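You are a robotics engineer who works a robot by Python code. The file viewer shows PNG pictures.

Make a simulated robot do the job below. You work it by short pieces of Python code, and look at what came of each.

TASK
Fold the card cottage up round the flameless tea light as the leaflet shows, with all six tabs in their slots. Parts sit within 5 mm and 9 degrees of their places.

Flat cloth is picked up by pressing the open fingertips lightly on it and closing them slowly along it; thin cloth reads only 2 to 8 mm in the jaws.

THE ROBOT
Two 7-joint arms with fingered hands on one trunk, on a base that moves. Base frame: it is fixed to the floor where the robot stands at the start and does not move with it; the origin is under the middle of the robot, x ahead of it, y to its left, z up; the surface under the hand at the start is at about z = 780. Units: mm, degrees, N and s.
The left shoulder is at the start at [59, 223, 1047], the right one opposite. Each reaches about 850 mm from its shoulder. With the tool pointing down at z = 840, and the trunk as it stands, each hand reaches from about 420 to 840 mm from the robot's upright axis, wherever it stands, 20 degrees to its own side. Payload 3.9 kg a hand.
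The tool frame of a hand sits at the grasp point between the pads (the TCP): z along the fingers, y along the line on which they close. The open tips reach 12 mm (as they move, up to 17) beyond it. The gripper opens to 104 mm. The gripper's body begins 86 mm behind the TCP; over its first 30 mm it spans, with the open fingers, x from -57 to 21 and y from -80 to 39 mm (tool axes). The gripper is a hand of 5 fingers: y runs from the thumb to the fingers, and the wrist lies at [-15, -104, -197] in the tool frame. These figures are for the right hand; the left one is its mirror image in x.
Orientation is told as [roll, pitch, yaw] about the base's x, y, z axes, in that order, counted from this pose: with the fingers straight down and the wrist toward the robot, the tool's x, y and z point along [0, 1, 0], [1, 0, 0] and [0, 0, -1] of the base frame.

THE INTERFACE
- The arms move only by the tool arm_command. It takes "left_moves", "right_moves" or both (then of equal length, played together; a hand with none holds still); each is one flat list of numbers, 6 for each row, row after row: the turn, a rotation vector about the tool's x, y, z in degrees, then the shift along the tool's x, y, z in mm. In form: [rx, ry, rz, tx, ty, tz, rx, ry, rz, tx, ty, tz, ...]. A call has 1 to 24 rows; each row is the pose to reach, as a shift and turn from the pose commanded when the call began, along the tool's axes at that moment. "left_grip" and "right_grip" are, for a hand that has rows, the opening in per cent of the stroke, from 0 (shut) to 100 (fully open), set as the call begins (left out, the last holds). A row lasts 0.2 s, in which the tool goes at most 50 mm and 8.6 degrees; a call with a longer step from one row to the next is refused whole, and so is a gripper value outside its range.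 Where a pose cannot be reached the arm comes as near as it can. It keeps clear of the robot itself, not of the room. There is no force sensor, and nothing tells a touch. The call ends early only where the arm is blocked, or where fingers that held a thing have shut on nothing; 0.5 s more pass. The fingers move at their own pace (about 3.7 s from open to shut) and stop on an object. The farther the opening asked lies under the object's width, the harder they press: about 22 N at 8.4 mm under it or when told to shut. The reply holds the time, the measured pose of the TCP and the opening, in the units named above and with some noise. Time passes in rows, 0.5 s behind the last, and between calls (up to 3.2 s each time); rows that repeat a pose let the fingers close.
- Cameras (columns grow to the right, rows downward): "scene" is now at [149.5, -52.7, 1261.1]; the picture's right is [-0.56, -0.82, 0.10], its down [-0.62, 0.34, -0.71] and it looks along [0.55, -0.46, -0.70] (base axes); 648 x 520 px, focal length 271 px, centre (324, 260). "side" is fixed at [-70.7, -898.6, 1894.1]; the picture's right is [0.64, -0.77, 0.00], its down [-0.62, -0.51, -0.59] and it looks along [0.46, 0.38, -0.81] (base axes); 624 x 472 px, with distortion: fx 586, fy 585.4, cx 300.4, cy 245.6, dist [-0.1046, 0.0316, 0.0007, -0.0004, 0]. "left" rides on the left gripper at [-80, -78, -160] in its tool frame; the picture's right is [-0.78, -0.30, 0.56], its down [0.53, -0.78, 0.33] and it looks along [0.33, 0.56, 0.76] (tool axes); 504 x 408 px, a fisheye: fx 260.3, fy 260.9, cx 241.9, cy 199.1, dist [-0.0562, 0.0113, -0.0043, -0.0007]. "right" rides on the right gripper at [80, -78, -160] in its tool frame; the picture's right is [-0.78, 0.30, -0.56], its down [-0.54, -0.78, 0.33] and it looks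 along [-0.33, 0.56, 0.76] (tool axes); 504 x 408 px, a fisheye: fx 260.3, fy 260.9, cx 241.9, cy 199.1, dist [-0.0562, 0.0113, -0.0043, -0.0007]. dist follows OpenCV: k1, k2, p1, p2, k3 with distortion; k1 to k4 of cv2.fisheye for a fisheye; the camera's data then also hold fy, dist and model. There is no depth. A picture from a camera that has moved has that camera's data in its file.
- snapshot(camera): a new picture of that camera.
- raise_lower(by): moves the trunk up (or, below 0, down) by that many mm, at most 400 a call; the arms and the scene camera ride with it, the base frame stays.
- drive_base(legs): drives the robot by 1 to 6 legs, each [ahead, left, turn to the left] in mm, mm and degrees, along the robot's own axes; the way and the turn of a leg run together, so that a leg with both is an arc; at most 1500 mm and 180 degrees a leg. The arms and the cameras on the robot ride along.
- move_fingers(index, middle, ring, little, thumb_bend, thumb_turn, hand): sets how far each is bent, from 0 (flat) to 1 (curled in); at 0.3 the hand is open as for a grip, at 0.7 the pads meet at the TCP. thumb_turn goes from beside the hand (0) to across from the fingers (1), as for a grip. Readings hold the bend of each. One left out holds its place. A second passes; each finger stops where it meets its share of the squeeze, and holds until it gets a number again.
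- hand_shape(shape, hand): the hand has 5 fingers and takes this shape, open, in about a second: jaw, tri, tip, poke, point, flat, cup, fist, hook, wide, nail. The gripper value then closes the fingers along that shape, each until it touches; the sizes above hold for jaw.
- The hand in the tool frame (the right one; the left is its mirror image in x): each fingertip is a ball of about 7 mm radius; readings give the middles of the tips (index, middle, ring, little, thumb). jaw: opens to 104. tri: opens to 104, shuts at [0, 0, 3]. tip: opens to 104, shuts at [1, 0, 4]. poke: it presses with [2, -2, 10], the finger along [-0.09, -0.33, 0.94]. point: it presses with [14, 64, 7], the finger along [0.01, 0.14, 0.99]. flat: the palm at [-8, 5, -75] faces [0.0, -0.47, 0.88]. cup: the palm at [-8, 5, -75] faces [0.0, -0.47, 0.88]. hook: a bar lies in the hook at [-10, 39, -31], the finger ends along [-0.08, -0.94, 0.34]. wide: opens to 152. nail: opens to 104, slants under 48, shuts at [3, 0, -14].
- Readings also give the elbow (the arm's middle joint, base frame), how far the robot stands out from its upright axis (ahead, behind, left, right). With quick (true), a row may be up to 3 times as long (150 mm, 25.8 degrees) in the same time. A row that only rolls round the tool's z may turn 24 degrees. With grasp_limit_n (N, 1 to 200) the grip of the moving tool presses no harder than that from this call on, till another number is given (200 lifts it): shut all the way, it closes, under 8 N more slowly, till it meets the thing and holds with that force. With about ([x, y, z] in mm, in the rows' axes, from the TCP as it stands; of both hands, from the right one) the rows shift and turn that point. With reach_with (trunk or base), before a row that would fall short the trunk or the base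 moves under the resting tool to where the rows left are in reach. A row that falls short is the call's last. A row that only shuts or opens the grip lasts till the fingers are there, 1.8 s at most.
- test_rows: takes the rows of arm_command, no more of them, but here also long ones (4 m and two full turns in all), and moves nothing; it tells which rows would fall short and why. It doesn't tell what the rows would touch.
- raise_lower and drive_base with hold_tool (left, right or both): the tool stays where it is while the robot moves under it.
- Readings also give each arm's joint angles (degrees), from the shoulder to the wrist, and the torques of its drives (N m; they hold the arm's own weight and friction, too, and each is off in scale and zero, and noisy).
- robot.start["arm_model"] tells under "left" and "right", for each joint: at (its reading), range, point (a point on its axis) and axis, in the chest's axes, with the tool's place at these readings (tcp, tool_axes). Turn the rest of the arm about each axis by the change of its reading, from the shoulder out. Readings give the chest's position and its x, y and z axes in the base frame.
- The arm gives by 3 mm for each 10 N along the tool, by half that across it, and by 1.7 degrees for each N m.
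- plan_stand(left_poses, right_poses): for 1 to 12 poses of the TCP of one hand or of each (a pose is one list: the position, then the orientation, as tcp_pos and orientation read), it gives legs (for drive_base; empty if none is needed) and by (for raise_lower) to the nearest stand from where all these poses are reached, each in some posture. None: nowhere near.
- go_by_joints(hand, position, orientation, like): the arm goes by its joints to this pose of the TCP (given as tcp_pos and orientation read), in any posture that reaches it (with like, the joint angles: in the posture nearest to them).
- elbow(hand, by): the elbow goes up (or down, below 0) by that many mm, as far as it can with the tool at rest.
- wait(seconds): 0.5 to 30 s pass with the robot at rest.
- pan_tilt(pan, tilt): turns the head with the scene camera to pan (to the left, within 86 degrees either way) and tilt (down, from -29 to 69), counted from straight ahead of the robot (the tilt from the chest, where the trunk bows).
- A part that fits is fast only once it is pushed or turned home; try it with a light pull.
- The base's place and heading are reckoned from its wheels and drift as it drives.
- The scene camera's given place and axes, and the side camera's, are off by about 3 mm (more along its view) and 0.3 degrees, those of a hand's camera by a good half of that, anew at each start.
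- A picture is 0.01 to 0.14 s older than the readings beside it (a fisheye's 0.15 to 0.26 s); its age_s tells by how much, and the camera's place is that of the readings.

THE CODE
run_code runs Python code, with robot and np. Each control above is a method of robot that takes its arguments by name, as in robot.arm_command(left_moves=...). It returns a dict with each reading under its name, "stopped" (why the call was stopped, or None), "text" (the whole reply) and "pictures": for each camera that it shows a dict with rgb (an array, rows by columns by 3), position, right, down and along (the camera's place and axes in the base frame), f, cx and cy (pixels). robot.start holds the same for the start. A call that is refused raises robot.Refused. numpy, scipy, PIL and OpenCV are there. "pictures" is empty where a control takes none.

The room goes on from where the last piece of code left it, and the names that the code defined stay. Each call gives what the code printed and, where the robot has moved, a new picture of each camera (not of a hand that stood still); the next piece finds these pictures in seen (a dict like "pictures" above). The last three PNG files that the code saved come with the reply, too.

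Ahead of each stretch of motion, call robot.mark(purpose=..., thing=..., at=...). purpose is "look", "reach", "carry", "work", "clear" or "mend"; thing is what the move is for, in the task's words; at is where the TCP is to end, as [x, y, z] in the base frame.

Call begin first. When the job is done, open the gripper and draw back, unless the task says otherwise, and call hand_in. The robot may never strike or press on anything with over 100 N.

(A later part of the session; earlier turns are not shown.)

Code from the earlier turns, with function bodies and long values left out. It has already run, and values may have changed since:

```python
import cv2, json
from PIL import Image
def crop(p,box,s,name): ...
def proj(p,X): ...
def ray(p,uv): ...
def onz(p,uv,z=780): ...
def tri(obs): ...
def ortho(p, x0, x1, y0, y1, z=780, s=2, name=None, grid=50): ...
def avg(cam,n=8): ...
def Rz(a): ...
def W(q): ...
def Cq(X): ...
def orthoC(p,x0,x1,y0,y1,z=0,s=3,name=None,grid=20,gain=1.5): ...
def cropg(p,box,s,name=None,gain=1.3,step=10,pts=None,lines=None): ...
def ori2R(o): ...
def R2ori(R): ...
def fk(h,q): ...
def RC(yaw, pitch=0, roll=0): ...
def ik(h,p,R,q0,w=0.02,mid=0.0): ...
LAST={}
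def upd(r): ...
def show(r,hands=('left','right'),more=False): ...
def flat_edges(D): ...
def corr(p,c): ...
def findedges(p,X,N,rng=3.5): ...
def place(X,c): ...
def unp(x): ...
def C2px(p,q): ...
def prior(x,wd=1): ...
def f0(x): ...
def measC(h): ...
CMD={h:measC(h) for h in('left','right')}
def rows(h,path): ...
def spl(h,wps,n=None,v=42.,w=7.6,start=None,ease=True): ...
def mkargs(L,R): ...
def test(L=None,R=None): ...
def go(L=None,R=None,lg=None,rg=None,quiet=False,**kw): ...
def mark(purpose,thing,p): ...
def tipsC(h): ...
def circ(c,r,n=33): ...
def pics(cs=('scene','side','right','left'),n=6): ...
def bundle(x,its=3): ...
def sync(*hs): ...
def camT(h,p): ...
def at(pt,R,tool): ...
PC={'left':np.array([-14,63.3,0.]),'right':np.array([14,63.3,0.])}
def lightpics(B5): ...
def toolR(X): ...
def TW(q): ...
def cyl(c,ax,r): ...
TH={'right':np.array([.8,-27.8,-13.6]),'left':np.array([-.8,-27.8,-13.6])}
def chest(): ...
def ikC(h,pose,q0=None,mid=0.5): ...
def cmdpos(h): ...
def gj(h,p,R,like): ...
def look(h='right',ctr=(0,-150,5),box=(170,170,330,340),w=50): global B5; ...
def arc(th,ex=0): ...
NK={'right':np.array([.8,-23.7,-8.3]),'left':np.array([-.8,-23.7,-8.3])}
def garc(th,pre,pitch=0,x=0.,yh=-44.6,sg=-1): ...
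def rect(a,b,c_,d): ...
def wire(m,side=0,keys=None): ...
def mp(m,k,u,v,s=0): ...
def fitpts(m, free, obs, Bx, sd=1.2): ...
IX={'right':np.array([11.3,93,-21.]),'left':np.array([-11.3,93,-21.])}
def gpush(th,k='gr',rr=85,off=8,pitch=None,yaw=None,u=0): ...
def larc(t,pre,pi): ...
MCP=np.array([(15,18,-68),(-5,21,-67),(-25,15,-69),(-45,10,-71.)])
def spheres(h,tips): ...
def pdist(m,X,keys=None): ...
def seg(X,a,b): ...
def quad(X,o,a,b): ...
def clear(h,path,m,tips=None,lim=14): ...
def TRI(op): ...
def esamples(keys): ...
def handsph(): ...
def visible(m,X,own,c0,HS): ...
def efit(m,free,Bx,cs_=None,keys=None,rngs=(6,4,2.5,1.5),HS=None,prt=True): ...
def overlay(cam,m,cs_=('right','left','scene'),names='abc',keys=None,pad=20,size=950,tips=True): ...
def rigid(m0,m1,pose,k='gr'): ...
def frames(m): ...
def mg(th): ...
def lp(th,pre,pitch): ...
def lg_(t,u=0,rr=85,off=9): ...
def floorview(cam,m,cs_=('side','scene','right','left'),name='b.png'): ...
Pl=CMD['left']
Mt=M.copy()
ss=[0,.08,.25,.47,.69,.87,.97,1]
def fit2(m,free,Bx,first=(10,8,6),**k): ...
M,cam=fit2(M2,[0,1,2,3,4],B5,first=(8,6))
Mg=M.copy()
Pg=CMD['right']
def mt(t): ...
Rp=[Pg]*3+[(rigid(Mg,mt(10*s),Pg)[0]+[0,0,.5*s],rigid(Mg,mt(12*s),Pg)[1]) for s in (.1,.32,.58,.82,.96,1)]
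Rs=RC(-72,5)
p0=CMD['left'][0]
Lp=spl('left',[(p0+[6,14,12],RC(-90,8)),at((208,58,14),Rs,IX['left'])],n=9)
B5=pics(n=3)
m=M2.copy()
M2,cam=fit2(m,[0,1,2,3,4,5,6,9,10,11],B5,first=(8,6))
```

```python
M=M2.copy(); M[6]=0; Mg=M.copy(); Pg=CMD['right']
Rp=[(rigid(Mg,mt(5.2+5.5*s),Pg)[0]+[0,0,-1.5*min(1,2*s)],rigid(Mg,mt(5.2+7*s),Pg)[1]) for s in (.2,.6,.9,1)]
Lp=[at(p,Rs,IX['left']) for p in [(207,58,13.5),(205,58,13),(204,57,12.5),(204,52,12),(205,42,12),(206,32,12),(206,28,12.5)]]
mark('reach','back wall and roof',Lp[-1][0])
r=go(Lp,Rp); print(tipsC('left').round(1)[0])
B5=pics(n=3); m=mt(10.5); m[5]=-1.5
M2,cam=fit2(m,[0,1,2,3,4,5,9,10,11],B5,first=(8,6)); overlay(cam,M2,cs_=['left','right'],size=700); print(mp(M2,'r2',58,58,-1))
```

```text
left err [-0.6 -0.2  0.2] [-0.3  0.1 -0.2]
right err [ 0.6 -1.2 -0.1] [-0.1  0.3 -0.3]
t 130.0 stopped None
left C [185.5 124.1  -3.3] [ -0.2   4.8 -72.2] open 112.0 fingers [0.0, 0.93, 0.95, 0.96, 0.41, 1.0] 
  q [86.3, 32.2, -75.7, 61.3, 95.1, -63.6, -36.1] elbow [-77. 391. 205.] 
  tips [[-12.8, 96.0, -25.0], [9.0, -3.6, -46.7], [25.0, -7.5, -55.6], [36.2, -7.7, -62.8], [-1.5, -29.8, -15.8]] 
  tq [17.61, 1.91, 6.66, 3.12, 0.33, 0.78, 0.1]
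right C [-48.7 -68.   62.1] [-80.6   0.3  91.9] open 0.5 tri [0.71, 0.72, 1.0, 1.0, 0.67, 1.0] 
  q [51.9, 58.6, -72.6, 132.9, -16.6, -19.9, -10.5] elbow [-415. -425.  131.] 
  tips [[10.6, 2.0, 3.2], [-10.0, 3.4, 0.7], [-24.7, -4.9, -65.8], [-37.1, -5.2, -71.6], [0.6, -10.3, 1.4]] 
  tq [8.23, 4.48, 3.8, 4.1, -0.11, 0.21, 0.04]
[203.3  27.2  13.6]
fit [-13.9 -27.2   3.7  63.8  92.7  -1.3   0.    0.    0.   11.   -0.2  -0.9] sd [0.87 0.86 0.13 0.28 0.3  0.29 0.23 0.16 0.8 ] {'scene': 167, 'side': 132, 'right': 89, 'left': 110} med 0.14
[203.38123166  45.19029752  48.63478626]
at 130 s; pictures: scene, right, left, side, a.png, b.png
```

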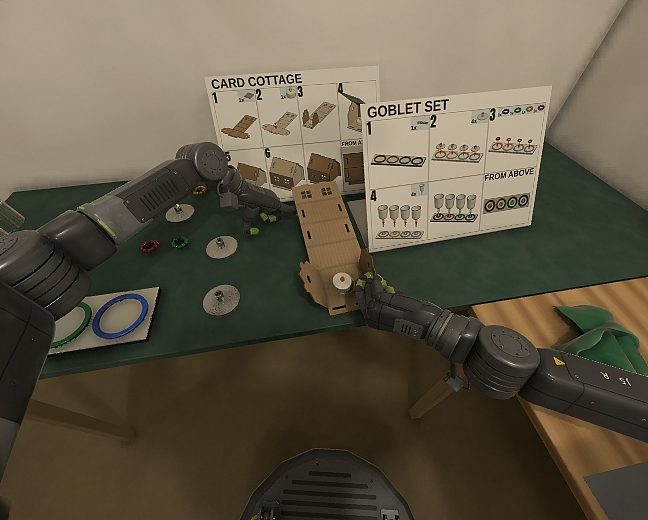

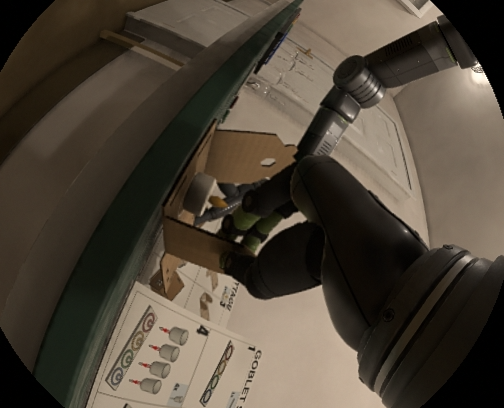

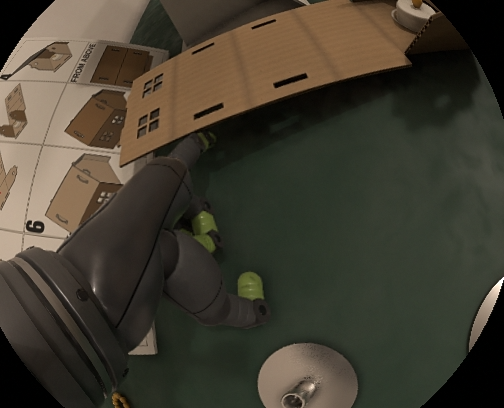

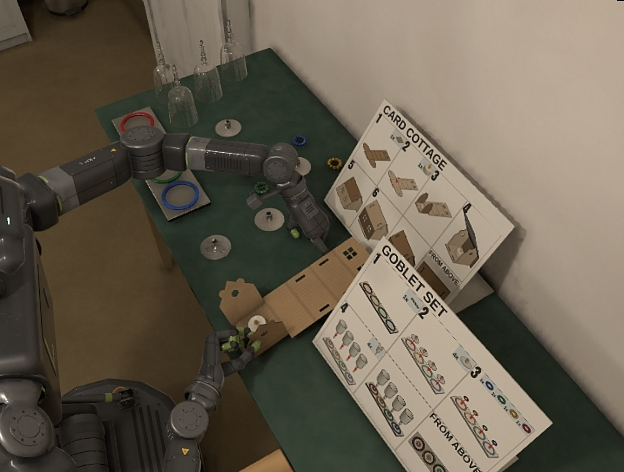

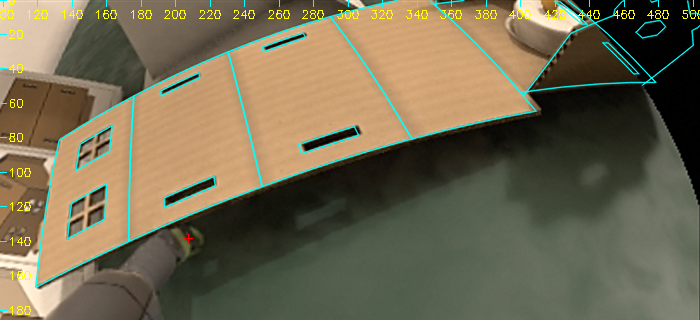

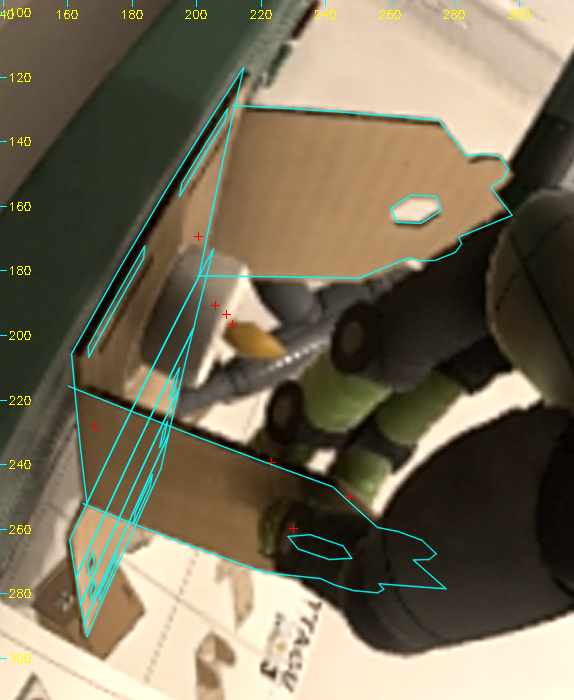

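```python
M=M2.copy(); Mg=M.copy(); Pg=CMD['right']
Rp=[(rigid(Mg,mt(11-11*s),Pg)[0]+[0,0,-.8*s],rigid(Mg,mt(11-13*s),Pg)[1]) for s in (0,.1,.3,.55,.8,1)]
MF=M.copy(); MF[9:]=0; MF[5:9]=0
AX=np.array([-11.5,73,-42.5]); print(CMD['left'][0]+Rs@AX)
def sp(a,pitch,yaw,off,s=57,v=58):
    m=MF.copy(); m[5]=a; o,u,vv,n=frames(m)['r2']; return at(o+s*u+v*vv-off*n,RC(yaw,pitch),AX)
Lp=[sp(*a) for a in [(15.5,3,-72.5,12),(18,0,-73,12),(21.5,-4,-74,11.5),(26,-8.5,-75.5,11),(31,-13,-77.5,10.5),(37,-16,-80,10),(43,-17,-82.5,10),(47,-17,-84,10),(49,-17,-85,10)]]
print(Lp[0][0]+Lp[0][1]@AX); m=MF.copy(); m[5]=100; clear('left',Lp,m,lim=30); test(Lp,Rp)
mark('work','back wall and roof',Lp[-1][0])
r=go(Lp,Rp); print(tipsC('left').round(1)[0])
B5=pics(n=3); m=MF.copy(); m[5]=45; m[6]=4; m[7]=2
M2,cam=fit2(m,[0,1,2,3,4,5,6,7,9,10],B5); overlay(cam,M2,size=700)
```

```text
[198.73870224  48.082729    32.43608665]
[203.51434204  44.98269824  37.75313296]
left {'table': (8.0, 't1.0', 0)}
every row is in reach
left fingertips at the last pose, as now bent (base frame): [[506.0, -477.0, 902.0], [553.0, -384.0, 893.0], [569.0, -383.0, 900.0], [582.0, -384.0, 906.0], [547.0, -367.0, 855.0]]
right fingertips at the last pose, as now bent (base frame): [[297.0, -486.0, 825.0], [304.0, -486.0, 845.0], [248.0, -476.0, 885.0], [247.0, -476.0, 898.0], [297.0, -498.0, 835.0]]
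left err [-0.5  1.  -1.8] [ 0.  -0.1  0.2]
right err [-0.4 -1.6  1. ] [-0.1 -0.1 -0.2]
t 132.5 stopped None
left C [158.3 100.8  67.1] [  0.1 -17.  -84.9] open 111.8 fingers [0.0, 0.93, 0.95, 0.96, 0.41, 1.0] 
  q [80.9, 38.5, -62.7, 69.2, 112.0, -62.2, -54.1] elbow [-88. 429. 190.] 
  tips [[-12.8, 96.0, -25.0], [9.0, -3.6, -46.7], [25.0, -7.5, -55.6], [36.2, -7.7, -62.8], [-1.5, -29.8, -15.8]] 
  tq [16.46, 1.83, 7.27, 3.68, 0.58, 0.75, 0.09]
right C [-37.9 -67.6  57.6] [-68.1   0.7  92. ] open 0.8 tri [0.71, 0.73, 1.0, 1.0, 0.67, 1.0] 
  q [74.7, 58.1, -88.8, 131.7, 7.9, -23.6, -13.9] elbow [-368. -435.  188.] 
  tips [[6.7, 2.3, 2.6], [-8.7, 1.5, 0.1], [-24.7, -4.9, -65.8], [-37.1, -5.2, -71.6], [2.1, -10.2, 1.7]] 
  tq [7.97, 2.21, 3.08, 1.9, 0.1, 0.05, 0.13]
[153.1  15.5 119.1]
fit [-12.2 -14.1   2.3  63.8  80.8  40.2  20.2 -20.6   0.    0.8  -0.2   0. ] sd [0.87 0.85 0.15 0.28 0.34 0.6  1.13 0.83 0.22 0.18] {'scene': 108, 'side': 61, 'right': 80, 'left': 91} med 0.24
at 132 s; pictures: scene, right, left, side, a.png, b.png, c.png
```

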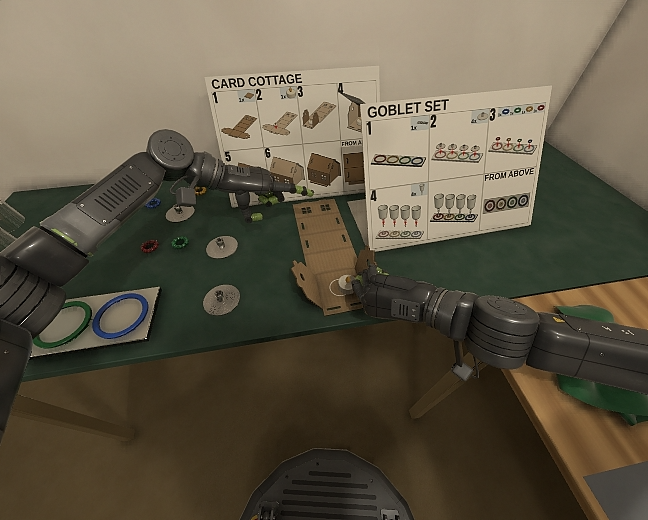

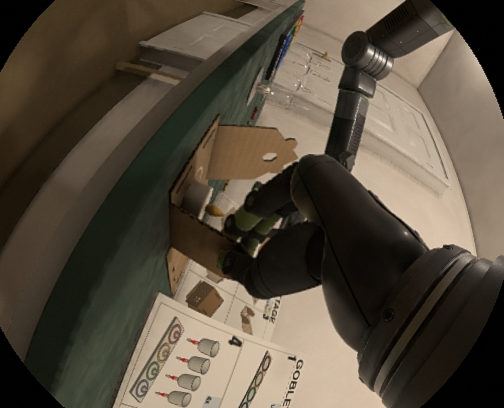

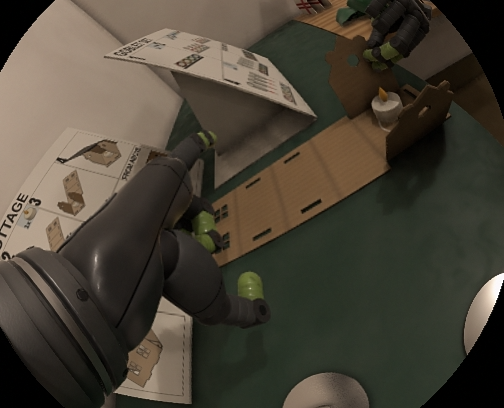

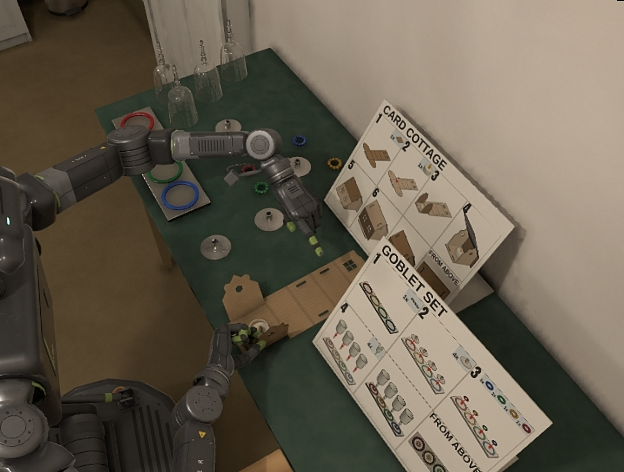

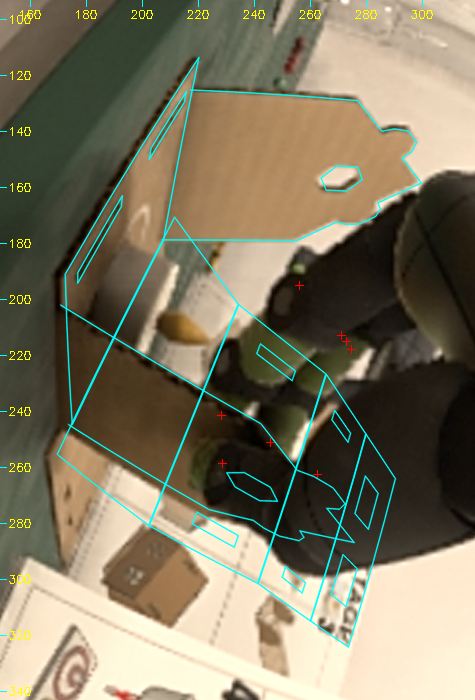

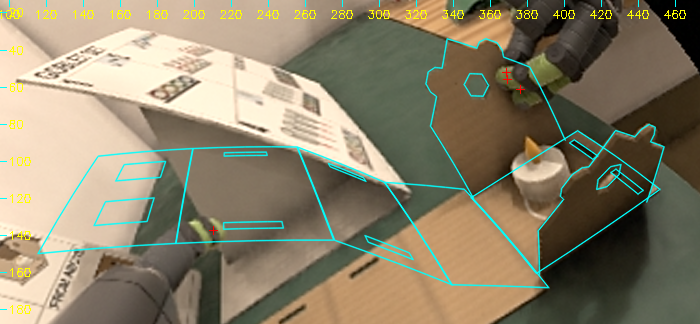

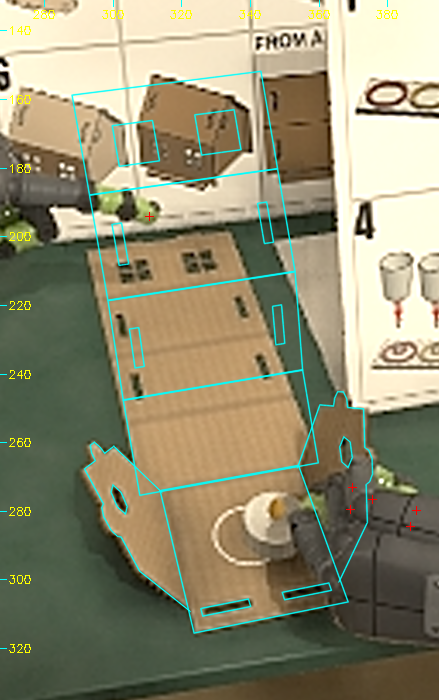

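```python
import inspect
B=pics()
for c,nm in zip(('scene','right','left'),'abc'):
    p=B[c]; H,Wd=p['rgb'].shape[:2]; cropg(p,(0,0,Wd,H),2,nm+'.png',step=50)
print(PC,IX,NK,TH); print(LAST.keys())
for h in('left','right'): print(h,measC(h)[0].round(1),tipsC(h).round(1),LAST[h+'_joint angles'])
```

```text
{'left': array([-14. ,  63.3,   0. ]), 'right': array([14. , 63.3,  0. ])} {'right': array([ 11.3,  93. , -21. ]), 'left': array([-10.8,  96. , -24.5])} {'right': array([  0.8, -23.7,  -8.3]), 'left': array([ -0.8, -23.7,  -8.3])} {'right': array([  0.8, -27.8, -13.6]), 'left': array([ -0.8, -27.8, -13.6])}
dict_keys(['stopped', 'time', 'left_tcp_pos', 'left_orientation', 'left_opening', 'left_shape', 'left_bend', 'left_fingertips', 'left_joint angles', 'left_joint torques', 'left_elbow', 'right_tcp_pos', 'right_orientation', 'right_opening', 'right_shape', 'right_bend', 'right_fingertips', 'right_joint angles', 'right_joint torques', 'right_elbow', 'trunk travel left (down, up)', 'robot x, y, heading', 'stands out', 'chest position', 'chest axes', 'head pan, tilt', "left joints allow a turn about the tool's z of", "right joints allow a turn about the tool's z of", 'right hand out of reach, approached as far as the arm can'])
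left [158.3 100.8  67.1] [[153.1  15.5 119.1]
 [165.7 118.7 110.7]
 [181.  126.4 118.1]
 [192.  129.7 125. ]
 [153.9 133.7  73.5]] [80.9, 38.5, -62.7, 69.2, 112.0, -62.2, -54.1]
right [-37.9 -67.6  57.6] [[-38.1 -65.4  50.4]
 [-34.7 -65.9  65.6]
 [-89.6 -73.7 105.1]
 [-90.4 -73.9 118.8]
 [-36.8 -77.8  55.1]] [74.7, 58.1, -88.8, 131.7, 7.9, -23.6, -13.9]
at 132 s; pictures: a.png, b.png, c.png
```

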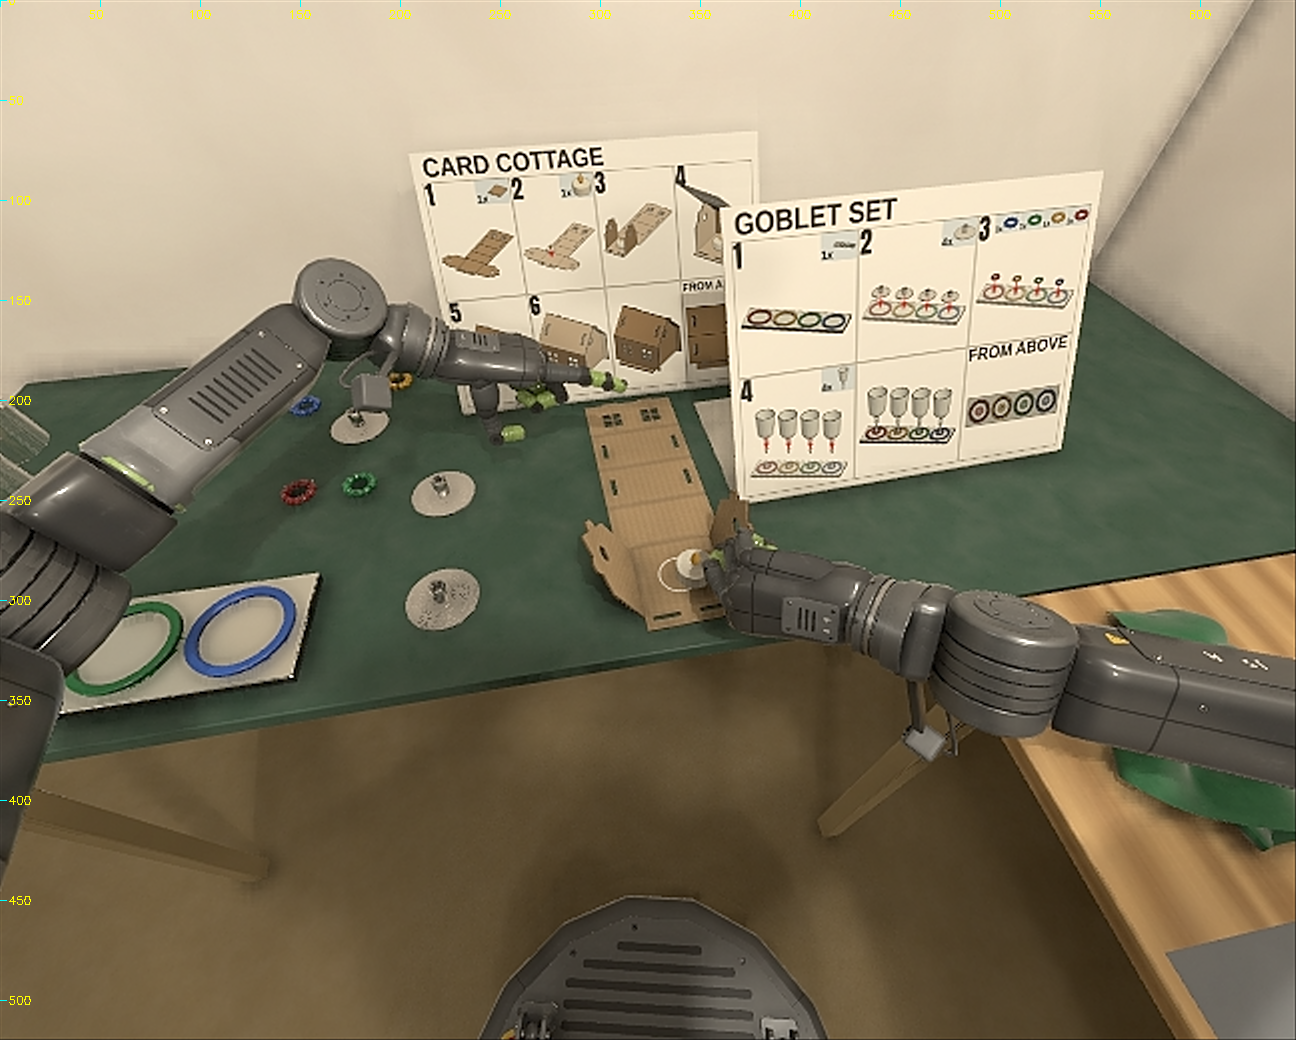

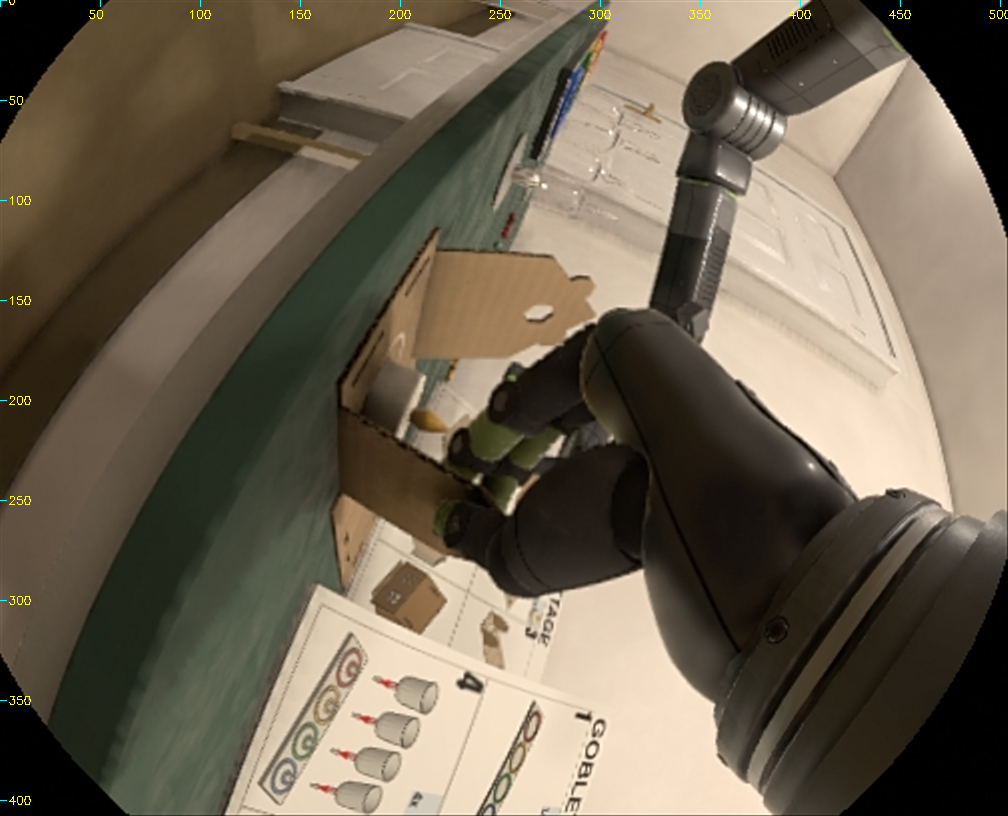

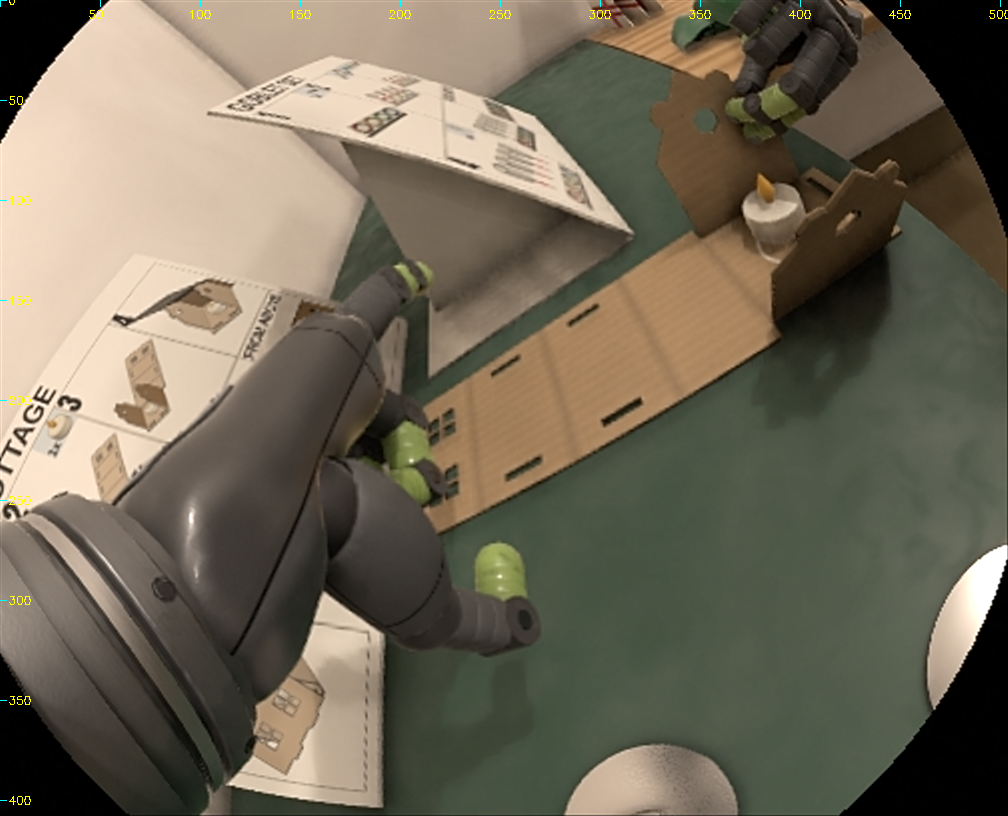

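```python
M3=np.array([-12.2,-14.1,2.3,64,81,0,0,0,0,0,0,0.])
M3,cam=fit2(M3,[0,1,2,3,4],B,first=(6,))
overlay(cam,M3,cs_=('left','right'),names='ac')
def floorview(cam,m,cs_=('side','scene','right','left'),name='b.png',ctr=(0,0)):
    o,u,v,n=frames(m)['floor']; o=o+ctr[0]*u+ctr[1]*v; ims=[]
    for c in cs_:
        col=[]
        for z in(1,17.7):
            g=np.arange(30,-30,-1/5.5); A,Bq=np.meshgrid(g,g,indexing='ij'); q=proj(cam[c],W(o+A[...,None]*u+Bq[...,None]*v+z*n)).astype(np.float32)
            im=np.clip(cv2.remap(cam[c]['rgbf'].astype(np.float32),q[...,0],q[...,1],cv2.INTER_CUBIC)*1.25,0,255).astype(np.uint8)
            cv2.circle(im,(165,165),int(19*5.5),(0,255,255),1); cv2.drawMarker(im,(165,165),(0,255,255),cv2.MARKER_CROSS,8,1); col.append(im)
        ims.append(np.vstack(col))
    Image.fromarray(np.hstack(ims)).save(name)
floorview(cam,M3,ctr=(3,-20))
print(frames(M3)['floor'],MCP)
print([ (j['range']) for j in robot.start['arm_model']['left']['joints']] if 'joints' in robot.start['arm_model']['left'] else robot.start['arm_model']['left'])
print(CMD['right'][0],cmdpos('right'),CMD['left'][0],cmdpos('left'))
```

```text
fit [-16.1 -16.1   2.   62.7  82.1   0.    0.    0.    0.    0.    0.    0. ] sd [0.77 0.74 0.14 0.21 0.26] {'scene': 177, 'side': 135, 'right': 107, 'left': 147} med 0.11
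(array([-16.12820015, -16.05886817,   1.        ]), array([0.99938945, 0.03493877, 0.        ]), array([-0.03493877,  0.99938945,  0.        ]), array([0., 0., 1.])) [[ 15.  18. -68.]
 [ -5.  21. -67.]
 [-25.  15. -69.]
 [-45.  10. -71.]]
{'at': [96.83, 0.16, -60.12, 94.19, 47.33, -115.18, 73.02], 'range': [[-66.0, 170.0], [-23.0, 147.0], [-147.0, 147.0], [2.0, 144.0], [-164.0, 164.0], [-115.0, 115.0], [-172.0, 172.0]], 'point': [[39.2, 155.8, 0.2], [39.2, 225.4, 0.0], [136.8, 225.6, 11.8], [363.3, 208.9, 49.2], [370.5, 124.1, 99.4], [343.7, -53.5, 199.5], [383.9, -53.7, 161.9]], 'axis': [[-0.0004, -1.0, 0.0022], [-0.1197, 0.0022, 0.9928], [-0.9928, -0.0026, -0.1197], [0.105, -0.5001, -0.8596], [0.13, 0.8638, -0.4867], [-0.6539, -0.2943, -0.697], [-0.7298, 0.0024, 0.6836]], 'slides': [False, False, False, False, False, False, False], 'tcp': [480.4, -69.1, 23.1], 'tool_axes': [[0.0002, 1.0, -0.0033], [0.9852, 0.0004, 0.1715], [0.1715, -0.0033, -0.9852]]}
[-37.5658168  -66.02110294  56.56431295] [-37.5476689  -65.79351818  56.62533631] [158.8079409   99.83395664  68.90481524] [158.81256441  99.99551185  68.97268639]
at 132 s; pictures: scene, side, a.png, c.png, b.png
```

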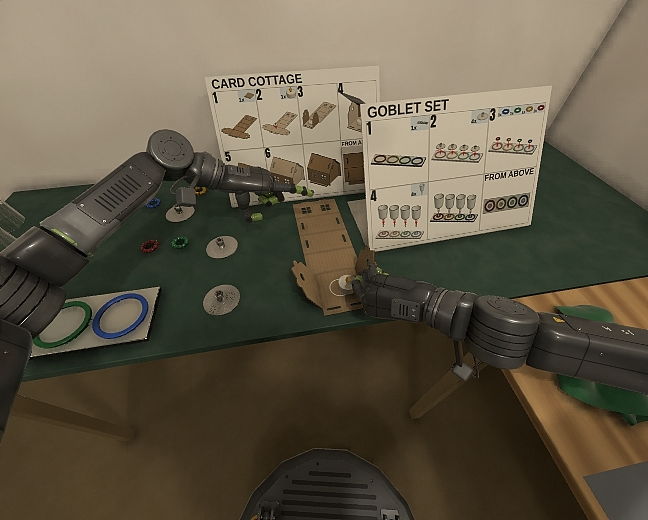

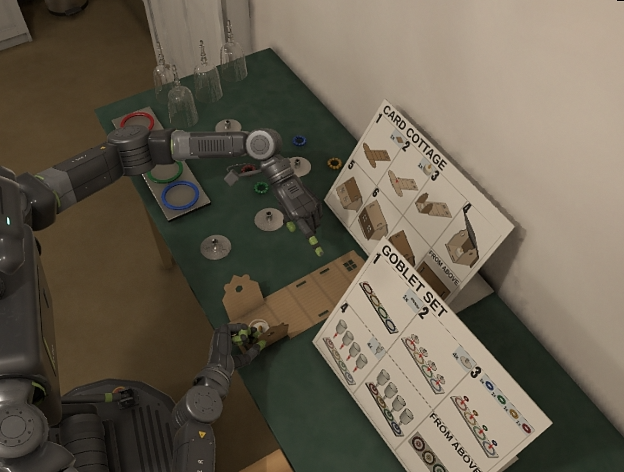

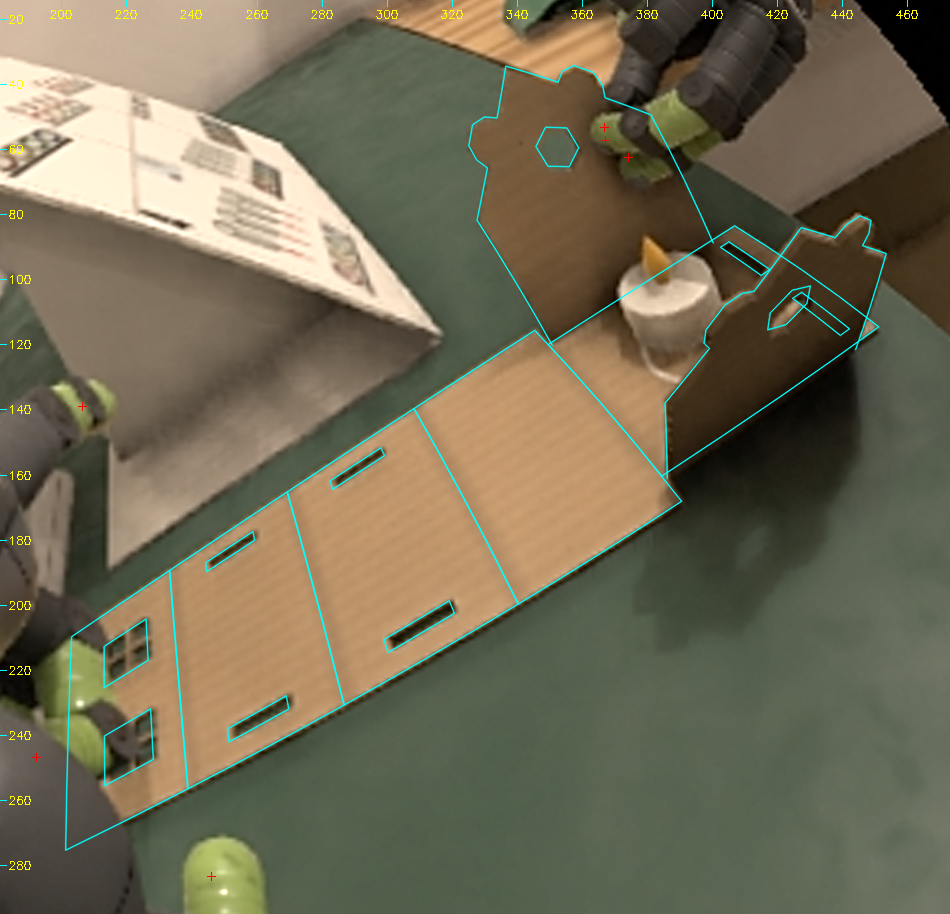

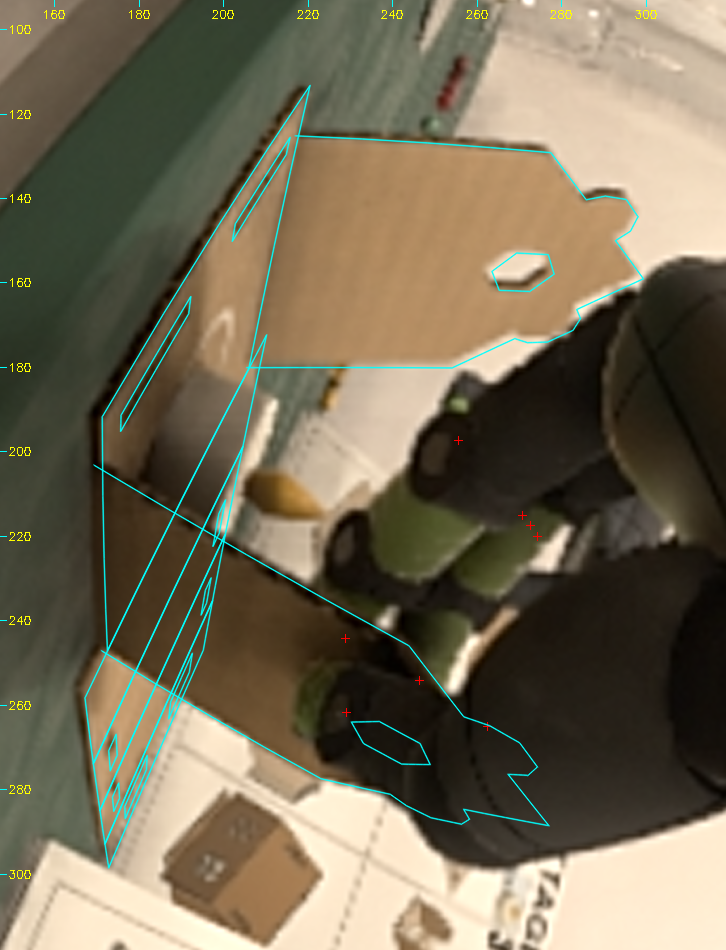

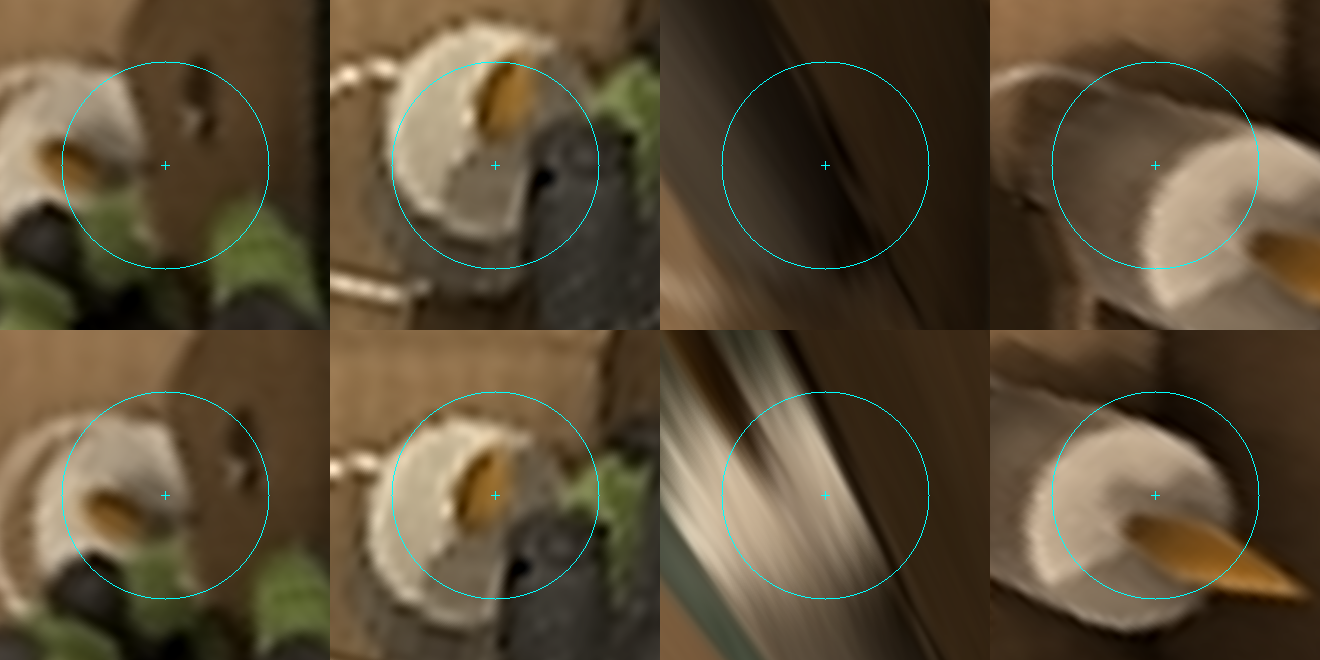

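```python
def WIDE(op,h='left'):
    s=-1 if h=='left' else 1; dz=np.interp(op,[104,116,134,152],[0,-2.5,-8,-16])
    return np.array([[6*s,op/2+7,3+dz],[-11*s,op/2+7,4+dz],[-28*s,op/2+8,dz],[-43*s,op/2+5,-19+dz],[0,-op/2-8,2+dz]])
def mset(m,**k):
    m=m.copy()
    for kk,v in k.items(): m['x y yaw gl gr a1 a2 a3 a4 tilt roll z'.split().index(kk)]=v
    return m
print(mp(mset(M3,tilt=6),'r1',30,0),frames(M3)['r1'])
def gripL(m,s,rel=0,dz=-3):
    a=m[5]+m[9]; o,u,v,n=frames(m)['back']; R=RC(m[2]-90,0,a+rel)
    return at(o+s*u+dz*n,R,[0,0,0])
for s in(85,145):
    q=None
    for a in(6,30,50,70,80):
        mm=mset(M3,a1=a); P=gripL(mm,s); q,e,J=ikC('left',P,q); print(s,a,P[0].round(),q.round(),np.round(e,1))
        clear('left',[P],mm,WIDE(130),lim=25)
```

```text
[117.2361918  -11.3964337   21.02217546] (array([ 88.40793682, -12.40427281,   1.        ]), array([0.99938945, 0.03493877, 0.        ]), array([-0.03493877,  0.99938945,  0.        ]), array([0., 0., 1.]))
85 6 [113. -12.   7.] [ 85.  23. -76.  73.  88. -59. -33.] 0.0
left {'back': (15.3, 'iT', 0), 'r1': (5.6, 't1.0', 0), 'r2': (10.9, 'rT', 0), 'table': (3.0, 'iT', 0), 'leaf': (14.9, 'im', 0)}
85 30 [103. -12.  41.] [ 83.  29. -75.  97.  56. -56. -16.] 0.0
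left {'back': (15.3, 'iT', 0), 'r1': (5.6, 't1.0', 0), 'r2': (10.9, 'rT', 0), 'leaf': (5.6, 'mD', 0)}
85 50 [ 85. -13.  64.] [ 78.  30. -75. 111.  27. -61.  -7.] 0.0
left {'gl': (23.8, 'cam', 0), 'gr': (14.5, 'ip', 0), 'back': (15.3, 'iT', 0), 'r1': (5.6, 't1.0', 0), 'r2': (10.9, 'rT', 0), 'leaf': (15.7, 'mT', 0)}
85 70 [ 60. -13.  80.] [ 70.  29. -79. 120.  -3. -66.  -5.] 0.0
left {'gl': (17.4, 't0.6', 0), 'gr': (-6.3, 'iP', 0), 'back': (15.3, 'iT', 0), 'r1': (5.6, 't1.0', 0), 'r2': (10.9, 'rT', 0)}
85 80 [ 46. -14.  84.] [ 66.  28. -81. 121. -18. -68.  -6.] 0.0
left {'gl': (11.3, 't0.8', 0), 'gr': (-5.6, 'iP', 0), 'back': (15.3, 'iT', 0), 'r1': (5.6, 't1.0', 0), 'r2': (10.9, 'rT', 0), 'table': (17.6, 'cam', 0)}
145 6 [172.  -9.  13.] [ 88.  16. -74.  52.  95. -62. -48.] 0.0
left {'r1': (12.7, 'iT', 0), 'r2': (5.6, 't1.0', 0), 'front': (13.0, 'rT', 0), 'table': (9.3, 'iT', 0)}
145 30 [155. -10.  71.] [ 88.  27. -74.  85.  66. -54. -27.] 0.0
left {'r1': (12.7, 'iT', 0), 'r2': (5.6, 't1.0', 0), 'front': (13.0, 'rT', 0), 'leaf': (14.9, 'im', 0)}
145 50 [123. -11. 110.] [ 84.  30. -73. 105.  37. -59. -13.] 0.0
left {'r1': (12.7, 'iT', 0), 'r2': (5.6, 't1.0', 0), 'front': (13.0, 'rT', 0), 'leaf': (11.4, 'rT', 0)}
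145 70 [ 80. -13. 136.] [ 78.  30. -76. 119.   8. -67.  -8.] 0.0
left {'r1': (12.7, 'iT', 0), 'r2': (5.6, 't1.0', 0), 'front': (13.0, 'rT', 0)}
145 80 [ 56. -14. 143.] [ 74.  29. -79. 124.  -7. -71.  -9.] 0.0
left {'r1': (12.7, 'iT', 0), 'r2': (5.6, 't1.0', 0), 'front': (13.0, 'rT', 0)}
at 132 s; pictures: none, as the robot has not moved
```

```python
Mt=mset(M3,tilt=9.5)
PR=rigid(M3,Mt,CMD['right']); PL=gripL(mset(M3,tilt=7),140,dz=32)
print(PR[0],R2ori(PR[1]),PL[0],R2ori(PL[1]))
L=spl('left',[PL],n=7); R=spl('right',[rigid(M3,mset(M3,tilt=5),CMD['right']),PR],n=7)
clear('left',L,Mt,WIDE(152),lim=30); clear('right',R,Mt,lim=10); test(L,R)
mark('reach','the card cottage (roof strip)',PL[0])
r=robot.hand_shape(shape='wide',hand='left'); show(r,['left'])
r=go(L,R,lg=88)
```

```text
[-47.35959411 -66.36349453  61.37210366] [-77.46377508   0.58266138  92.13205365] [162.14333397  -9.82647485  62.14890863] [  7.           0.         -87.99774842]
left {'leaf': (18.1, 'im', 6)}
right {'gr': (-4.2, 'lP', 0)}
every row is in reach
left fingertips at the last pose, as now bent (base frame): [[461.0, -590.0, 866.0], [509.0, -500.0, 891.0], [524.0, -502.0, 900.0], [535.0, -505.0, 909.0], [512.0, -474.0, 858.0]]
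right fingertips at the last pose, as now bent (base frame): [[291.0, -482.0, 834.0], [291.0, -484.0, 850.0], [231.0, -471.0, 880.0], [229.0, -470.0, 893.0], [287.0, -494.0, 839.0]]
t 133.4 stopped None
left C [158.2 100.3  66.9] [  0.1 -17.  -84.8] open 151.0 wide [0.14, 0.17, 0.21, 0.13, 0.0, 1.0] 
  q [80.9, 38.4, -62.7, 69.2, 112.0, -62.2, -54.1] elbow [-88. 429. 190.] 
  tips [[-6.3, 83.1, -14.5], [10.9, 81.6, -12.0], [29.1, 73.3, -11.5], [48.1, 69.0, -27.8], [-0.3, -83.4, -13.4]] 
  tq [16.95, 3.23, 7.86, 3.6, 0.77, 0.84, 0.01]
left err [-1.5 -0.4  1.9] [-0.2  0.2  0.1]
right err [ 1.  -1.1 -0.6] [ 0.1  0.2 -0. ]
t 135.3 stopped None
left C [160.6 -10.2  64. ] [  6.8  -0.2 -87.9] open 133.0 wide [0.21, 0.22, 0.2, 0.12, 0.0, 1.0] 
  q [92.0, 19.3, -75.0, 60.0, 95.5, -63.5, -41.8] elbow [-55. 321. 229.] 
  tips [[-6.8, 73.9, -7.3], [10.8, 74.5, -4.5], [27.4, 74.7, -10.1], [42.3, 71.2, -30.1], [1.3, -74.1, -6.7]] 
  tq [18.58, 1.29, 7.16, 2.84, 0.45, 0.93, 0.03]
right C [-46.4 -67.5  60.8] [-77.3   0.5  92.1] open 1.1 tri [0.71, 0.73, 1.0, 1.0, 0.67, 1.0] 
  q [59.0, 58.7, -78.4, 133.1, -11.1, -21.9, -10.3] elbow [-396. -426.  149.] 
  tips [[9.3, 2.7, 4.0], [-10.7, 1.6, -0.4], [-24.7, -4.9, -65.8], [-37.1, -5.2, -71.6], [0.7, -9.8, 1.5]] 
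  tq [9.64, 2.96, 4.56, 3.49, -0.45, 0.21, -0.09]
at 135 s; pictures: scene, right, left, side
```

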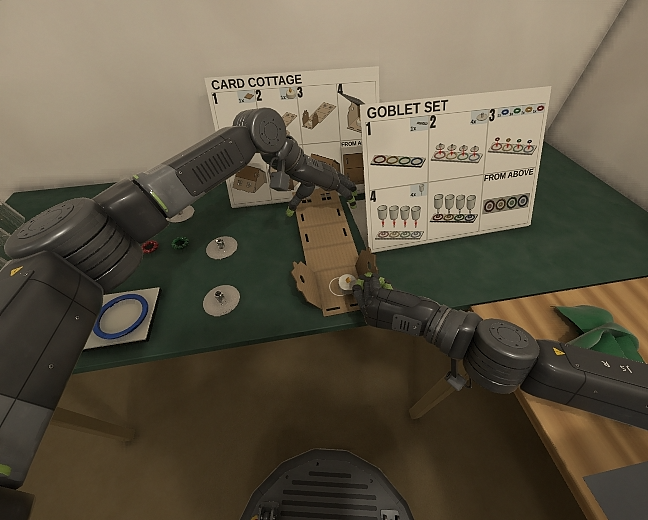

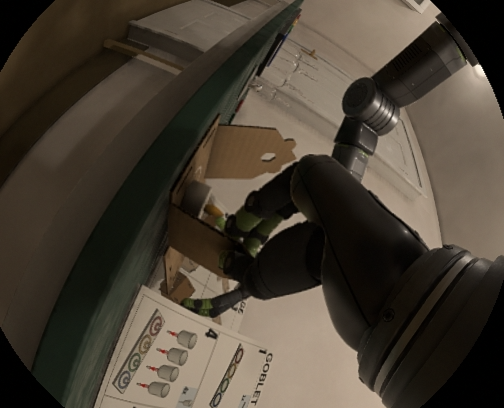

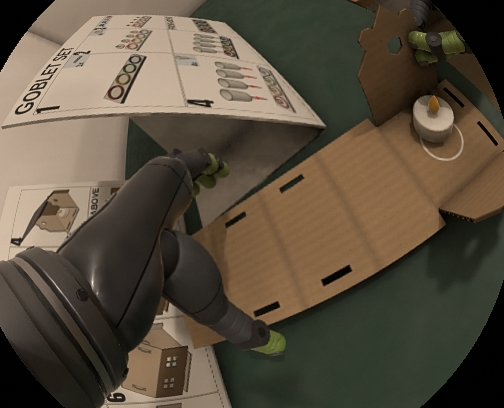

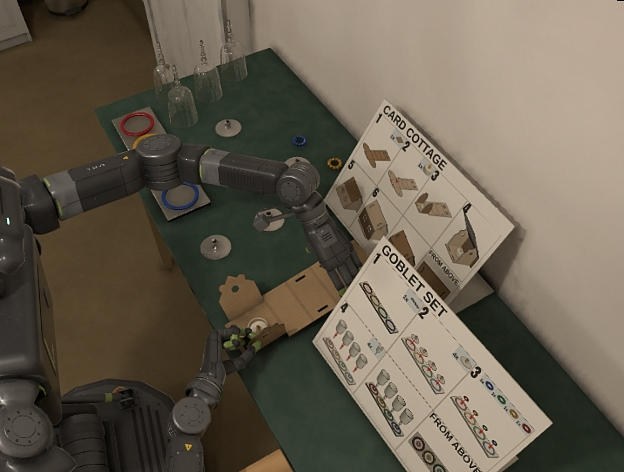

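```python
B=pics()
M4,cam=fit2(mset(M3,tilt=5),[0,1,2,3,4,5,9,10],B)
overlay(cam,M4)
for v in(58,-58): print(mp(M4,'r2',16,v).round(1))
print(tipsC('left').round(1))
for c in cam: print(c,(Cq(cam[c]['position'])-Cq(B[c]['position'])).round(1))
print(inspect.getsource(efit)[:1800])
```

```text
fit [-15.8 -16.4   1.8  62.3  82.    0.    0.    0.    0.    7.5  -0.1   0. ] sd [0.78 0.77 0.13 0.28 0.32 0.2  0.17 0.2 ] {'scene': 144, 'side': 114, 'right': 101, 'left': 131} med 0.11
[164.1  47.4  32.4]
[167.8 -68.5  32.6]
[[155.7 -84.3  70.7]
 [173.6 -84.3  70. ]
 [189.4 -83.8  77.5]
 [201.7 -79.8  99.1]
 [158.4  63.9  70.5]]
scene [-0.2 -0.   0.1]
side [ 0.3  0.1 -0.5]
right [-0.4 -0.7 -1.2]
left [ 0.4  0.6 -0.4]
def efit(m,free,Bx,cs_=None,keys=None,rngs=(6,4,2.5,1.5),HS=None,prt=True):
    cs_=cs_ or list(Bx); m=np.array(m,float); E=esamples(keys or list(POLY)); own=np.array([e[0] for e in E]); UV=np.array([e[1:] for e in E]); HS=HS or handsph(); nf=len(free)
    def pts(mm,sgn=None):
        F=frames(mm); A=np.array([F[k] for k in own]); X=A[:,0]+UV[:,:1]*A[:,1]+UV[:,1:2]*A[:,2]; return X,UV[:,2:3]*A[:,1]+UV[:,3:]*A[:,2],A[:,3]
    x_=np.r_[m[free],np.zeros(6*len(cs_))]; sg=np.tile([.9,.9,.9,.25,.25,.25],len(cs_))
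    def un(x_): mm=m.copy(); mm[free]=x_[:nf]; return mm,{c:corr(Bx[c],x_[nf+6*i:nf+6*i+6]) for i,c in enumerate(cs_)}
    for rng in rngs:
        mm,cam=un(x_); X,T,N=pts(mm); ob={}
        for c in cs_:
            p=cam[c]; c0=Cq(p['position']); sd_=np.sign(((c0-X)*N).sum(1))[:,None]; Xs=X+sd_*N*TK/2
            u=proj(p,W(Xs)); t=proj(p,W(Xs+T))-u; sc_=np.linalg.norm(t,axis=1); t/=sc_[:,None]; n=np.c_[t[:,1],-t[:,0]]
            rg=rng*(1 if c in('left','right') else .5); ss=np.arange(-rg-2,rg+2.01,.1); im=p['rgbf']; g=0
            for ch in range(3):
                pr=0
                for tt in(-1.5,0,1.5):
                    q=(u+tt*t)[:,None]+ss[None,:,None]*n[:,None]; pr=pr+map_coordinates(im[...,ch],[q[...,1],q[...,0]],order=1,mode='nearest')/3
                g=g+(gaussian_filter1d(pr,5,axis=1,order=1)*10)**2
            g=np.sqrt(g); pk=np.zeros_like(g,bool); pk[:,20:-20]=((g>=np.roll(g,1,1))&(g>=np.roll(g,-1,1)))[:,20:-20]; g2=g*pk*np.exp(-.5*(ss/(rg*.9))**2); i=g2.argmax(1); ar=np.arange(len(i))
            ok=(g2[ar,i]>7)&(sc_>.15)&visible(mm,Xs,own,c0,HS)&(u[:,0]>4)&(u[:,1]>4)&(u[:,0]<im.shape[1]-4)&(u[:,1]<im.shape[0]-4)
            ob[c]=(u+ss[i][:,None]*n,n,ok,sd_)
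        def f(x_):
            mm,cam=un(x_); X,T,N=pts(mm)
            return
at 135 s; pictures: a.png, b.png, c.png
```

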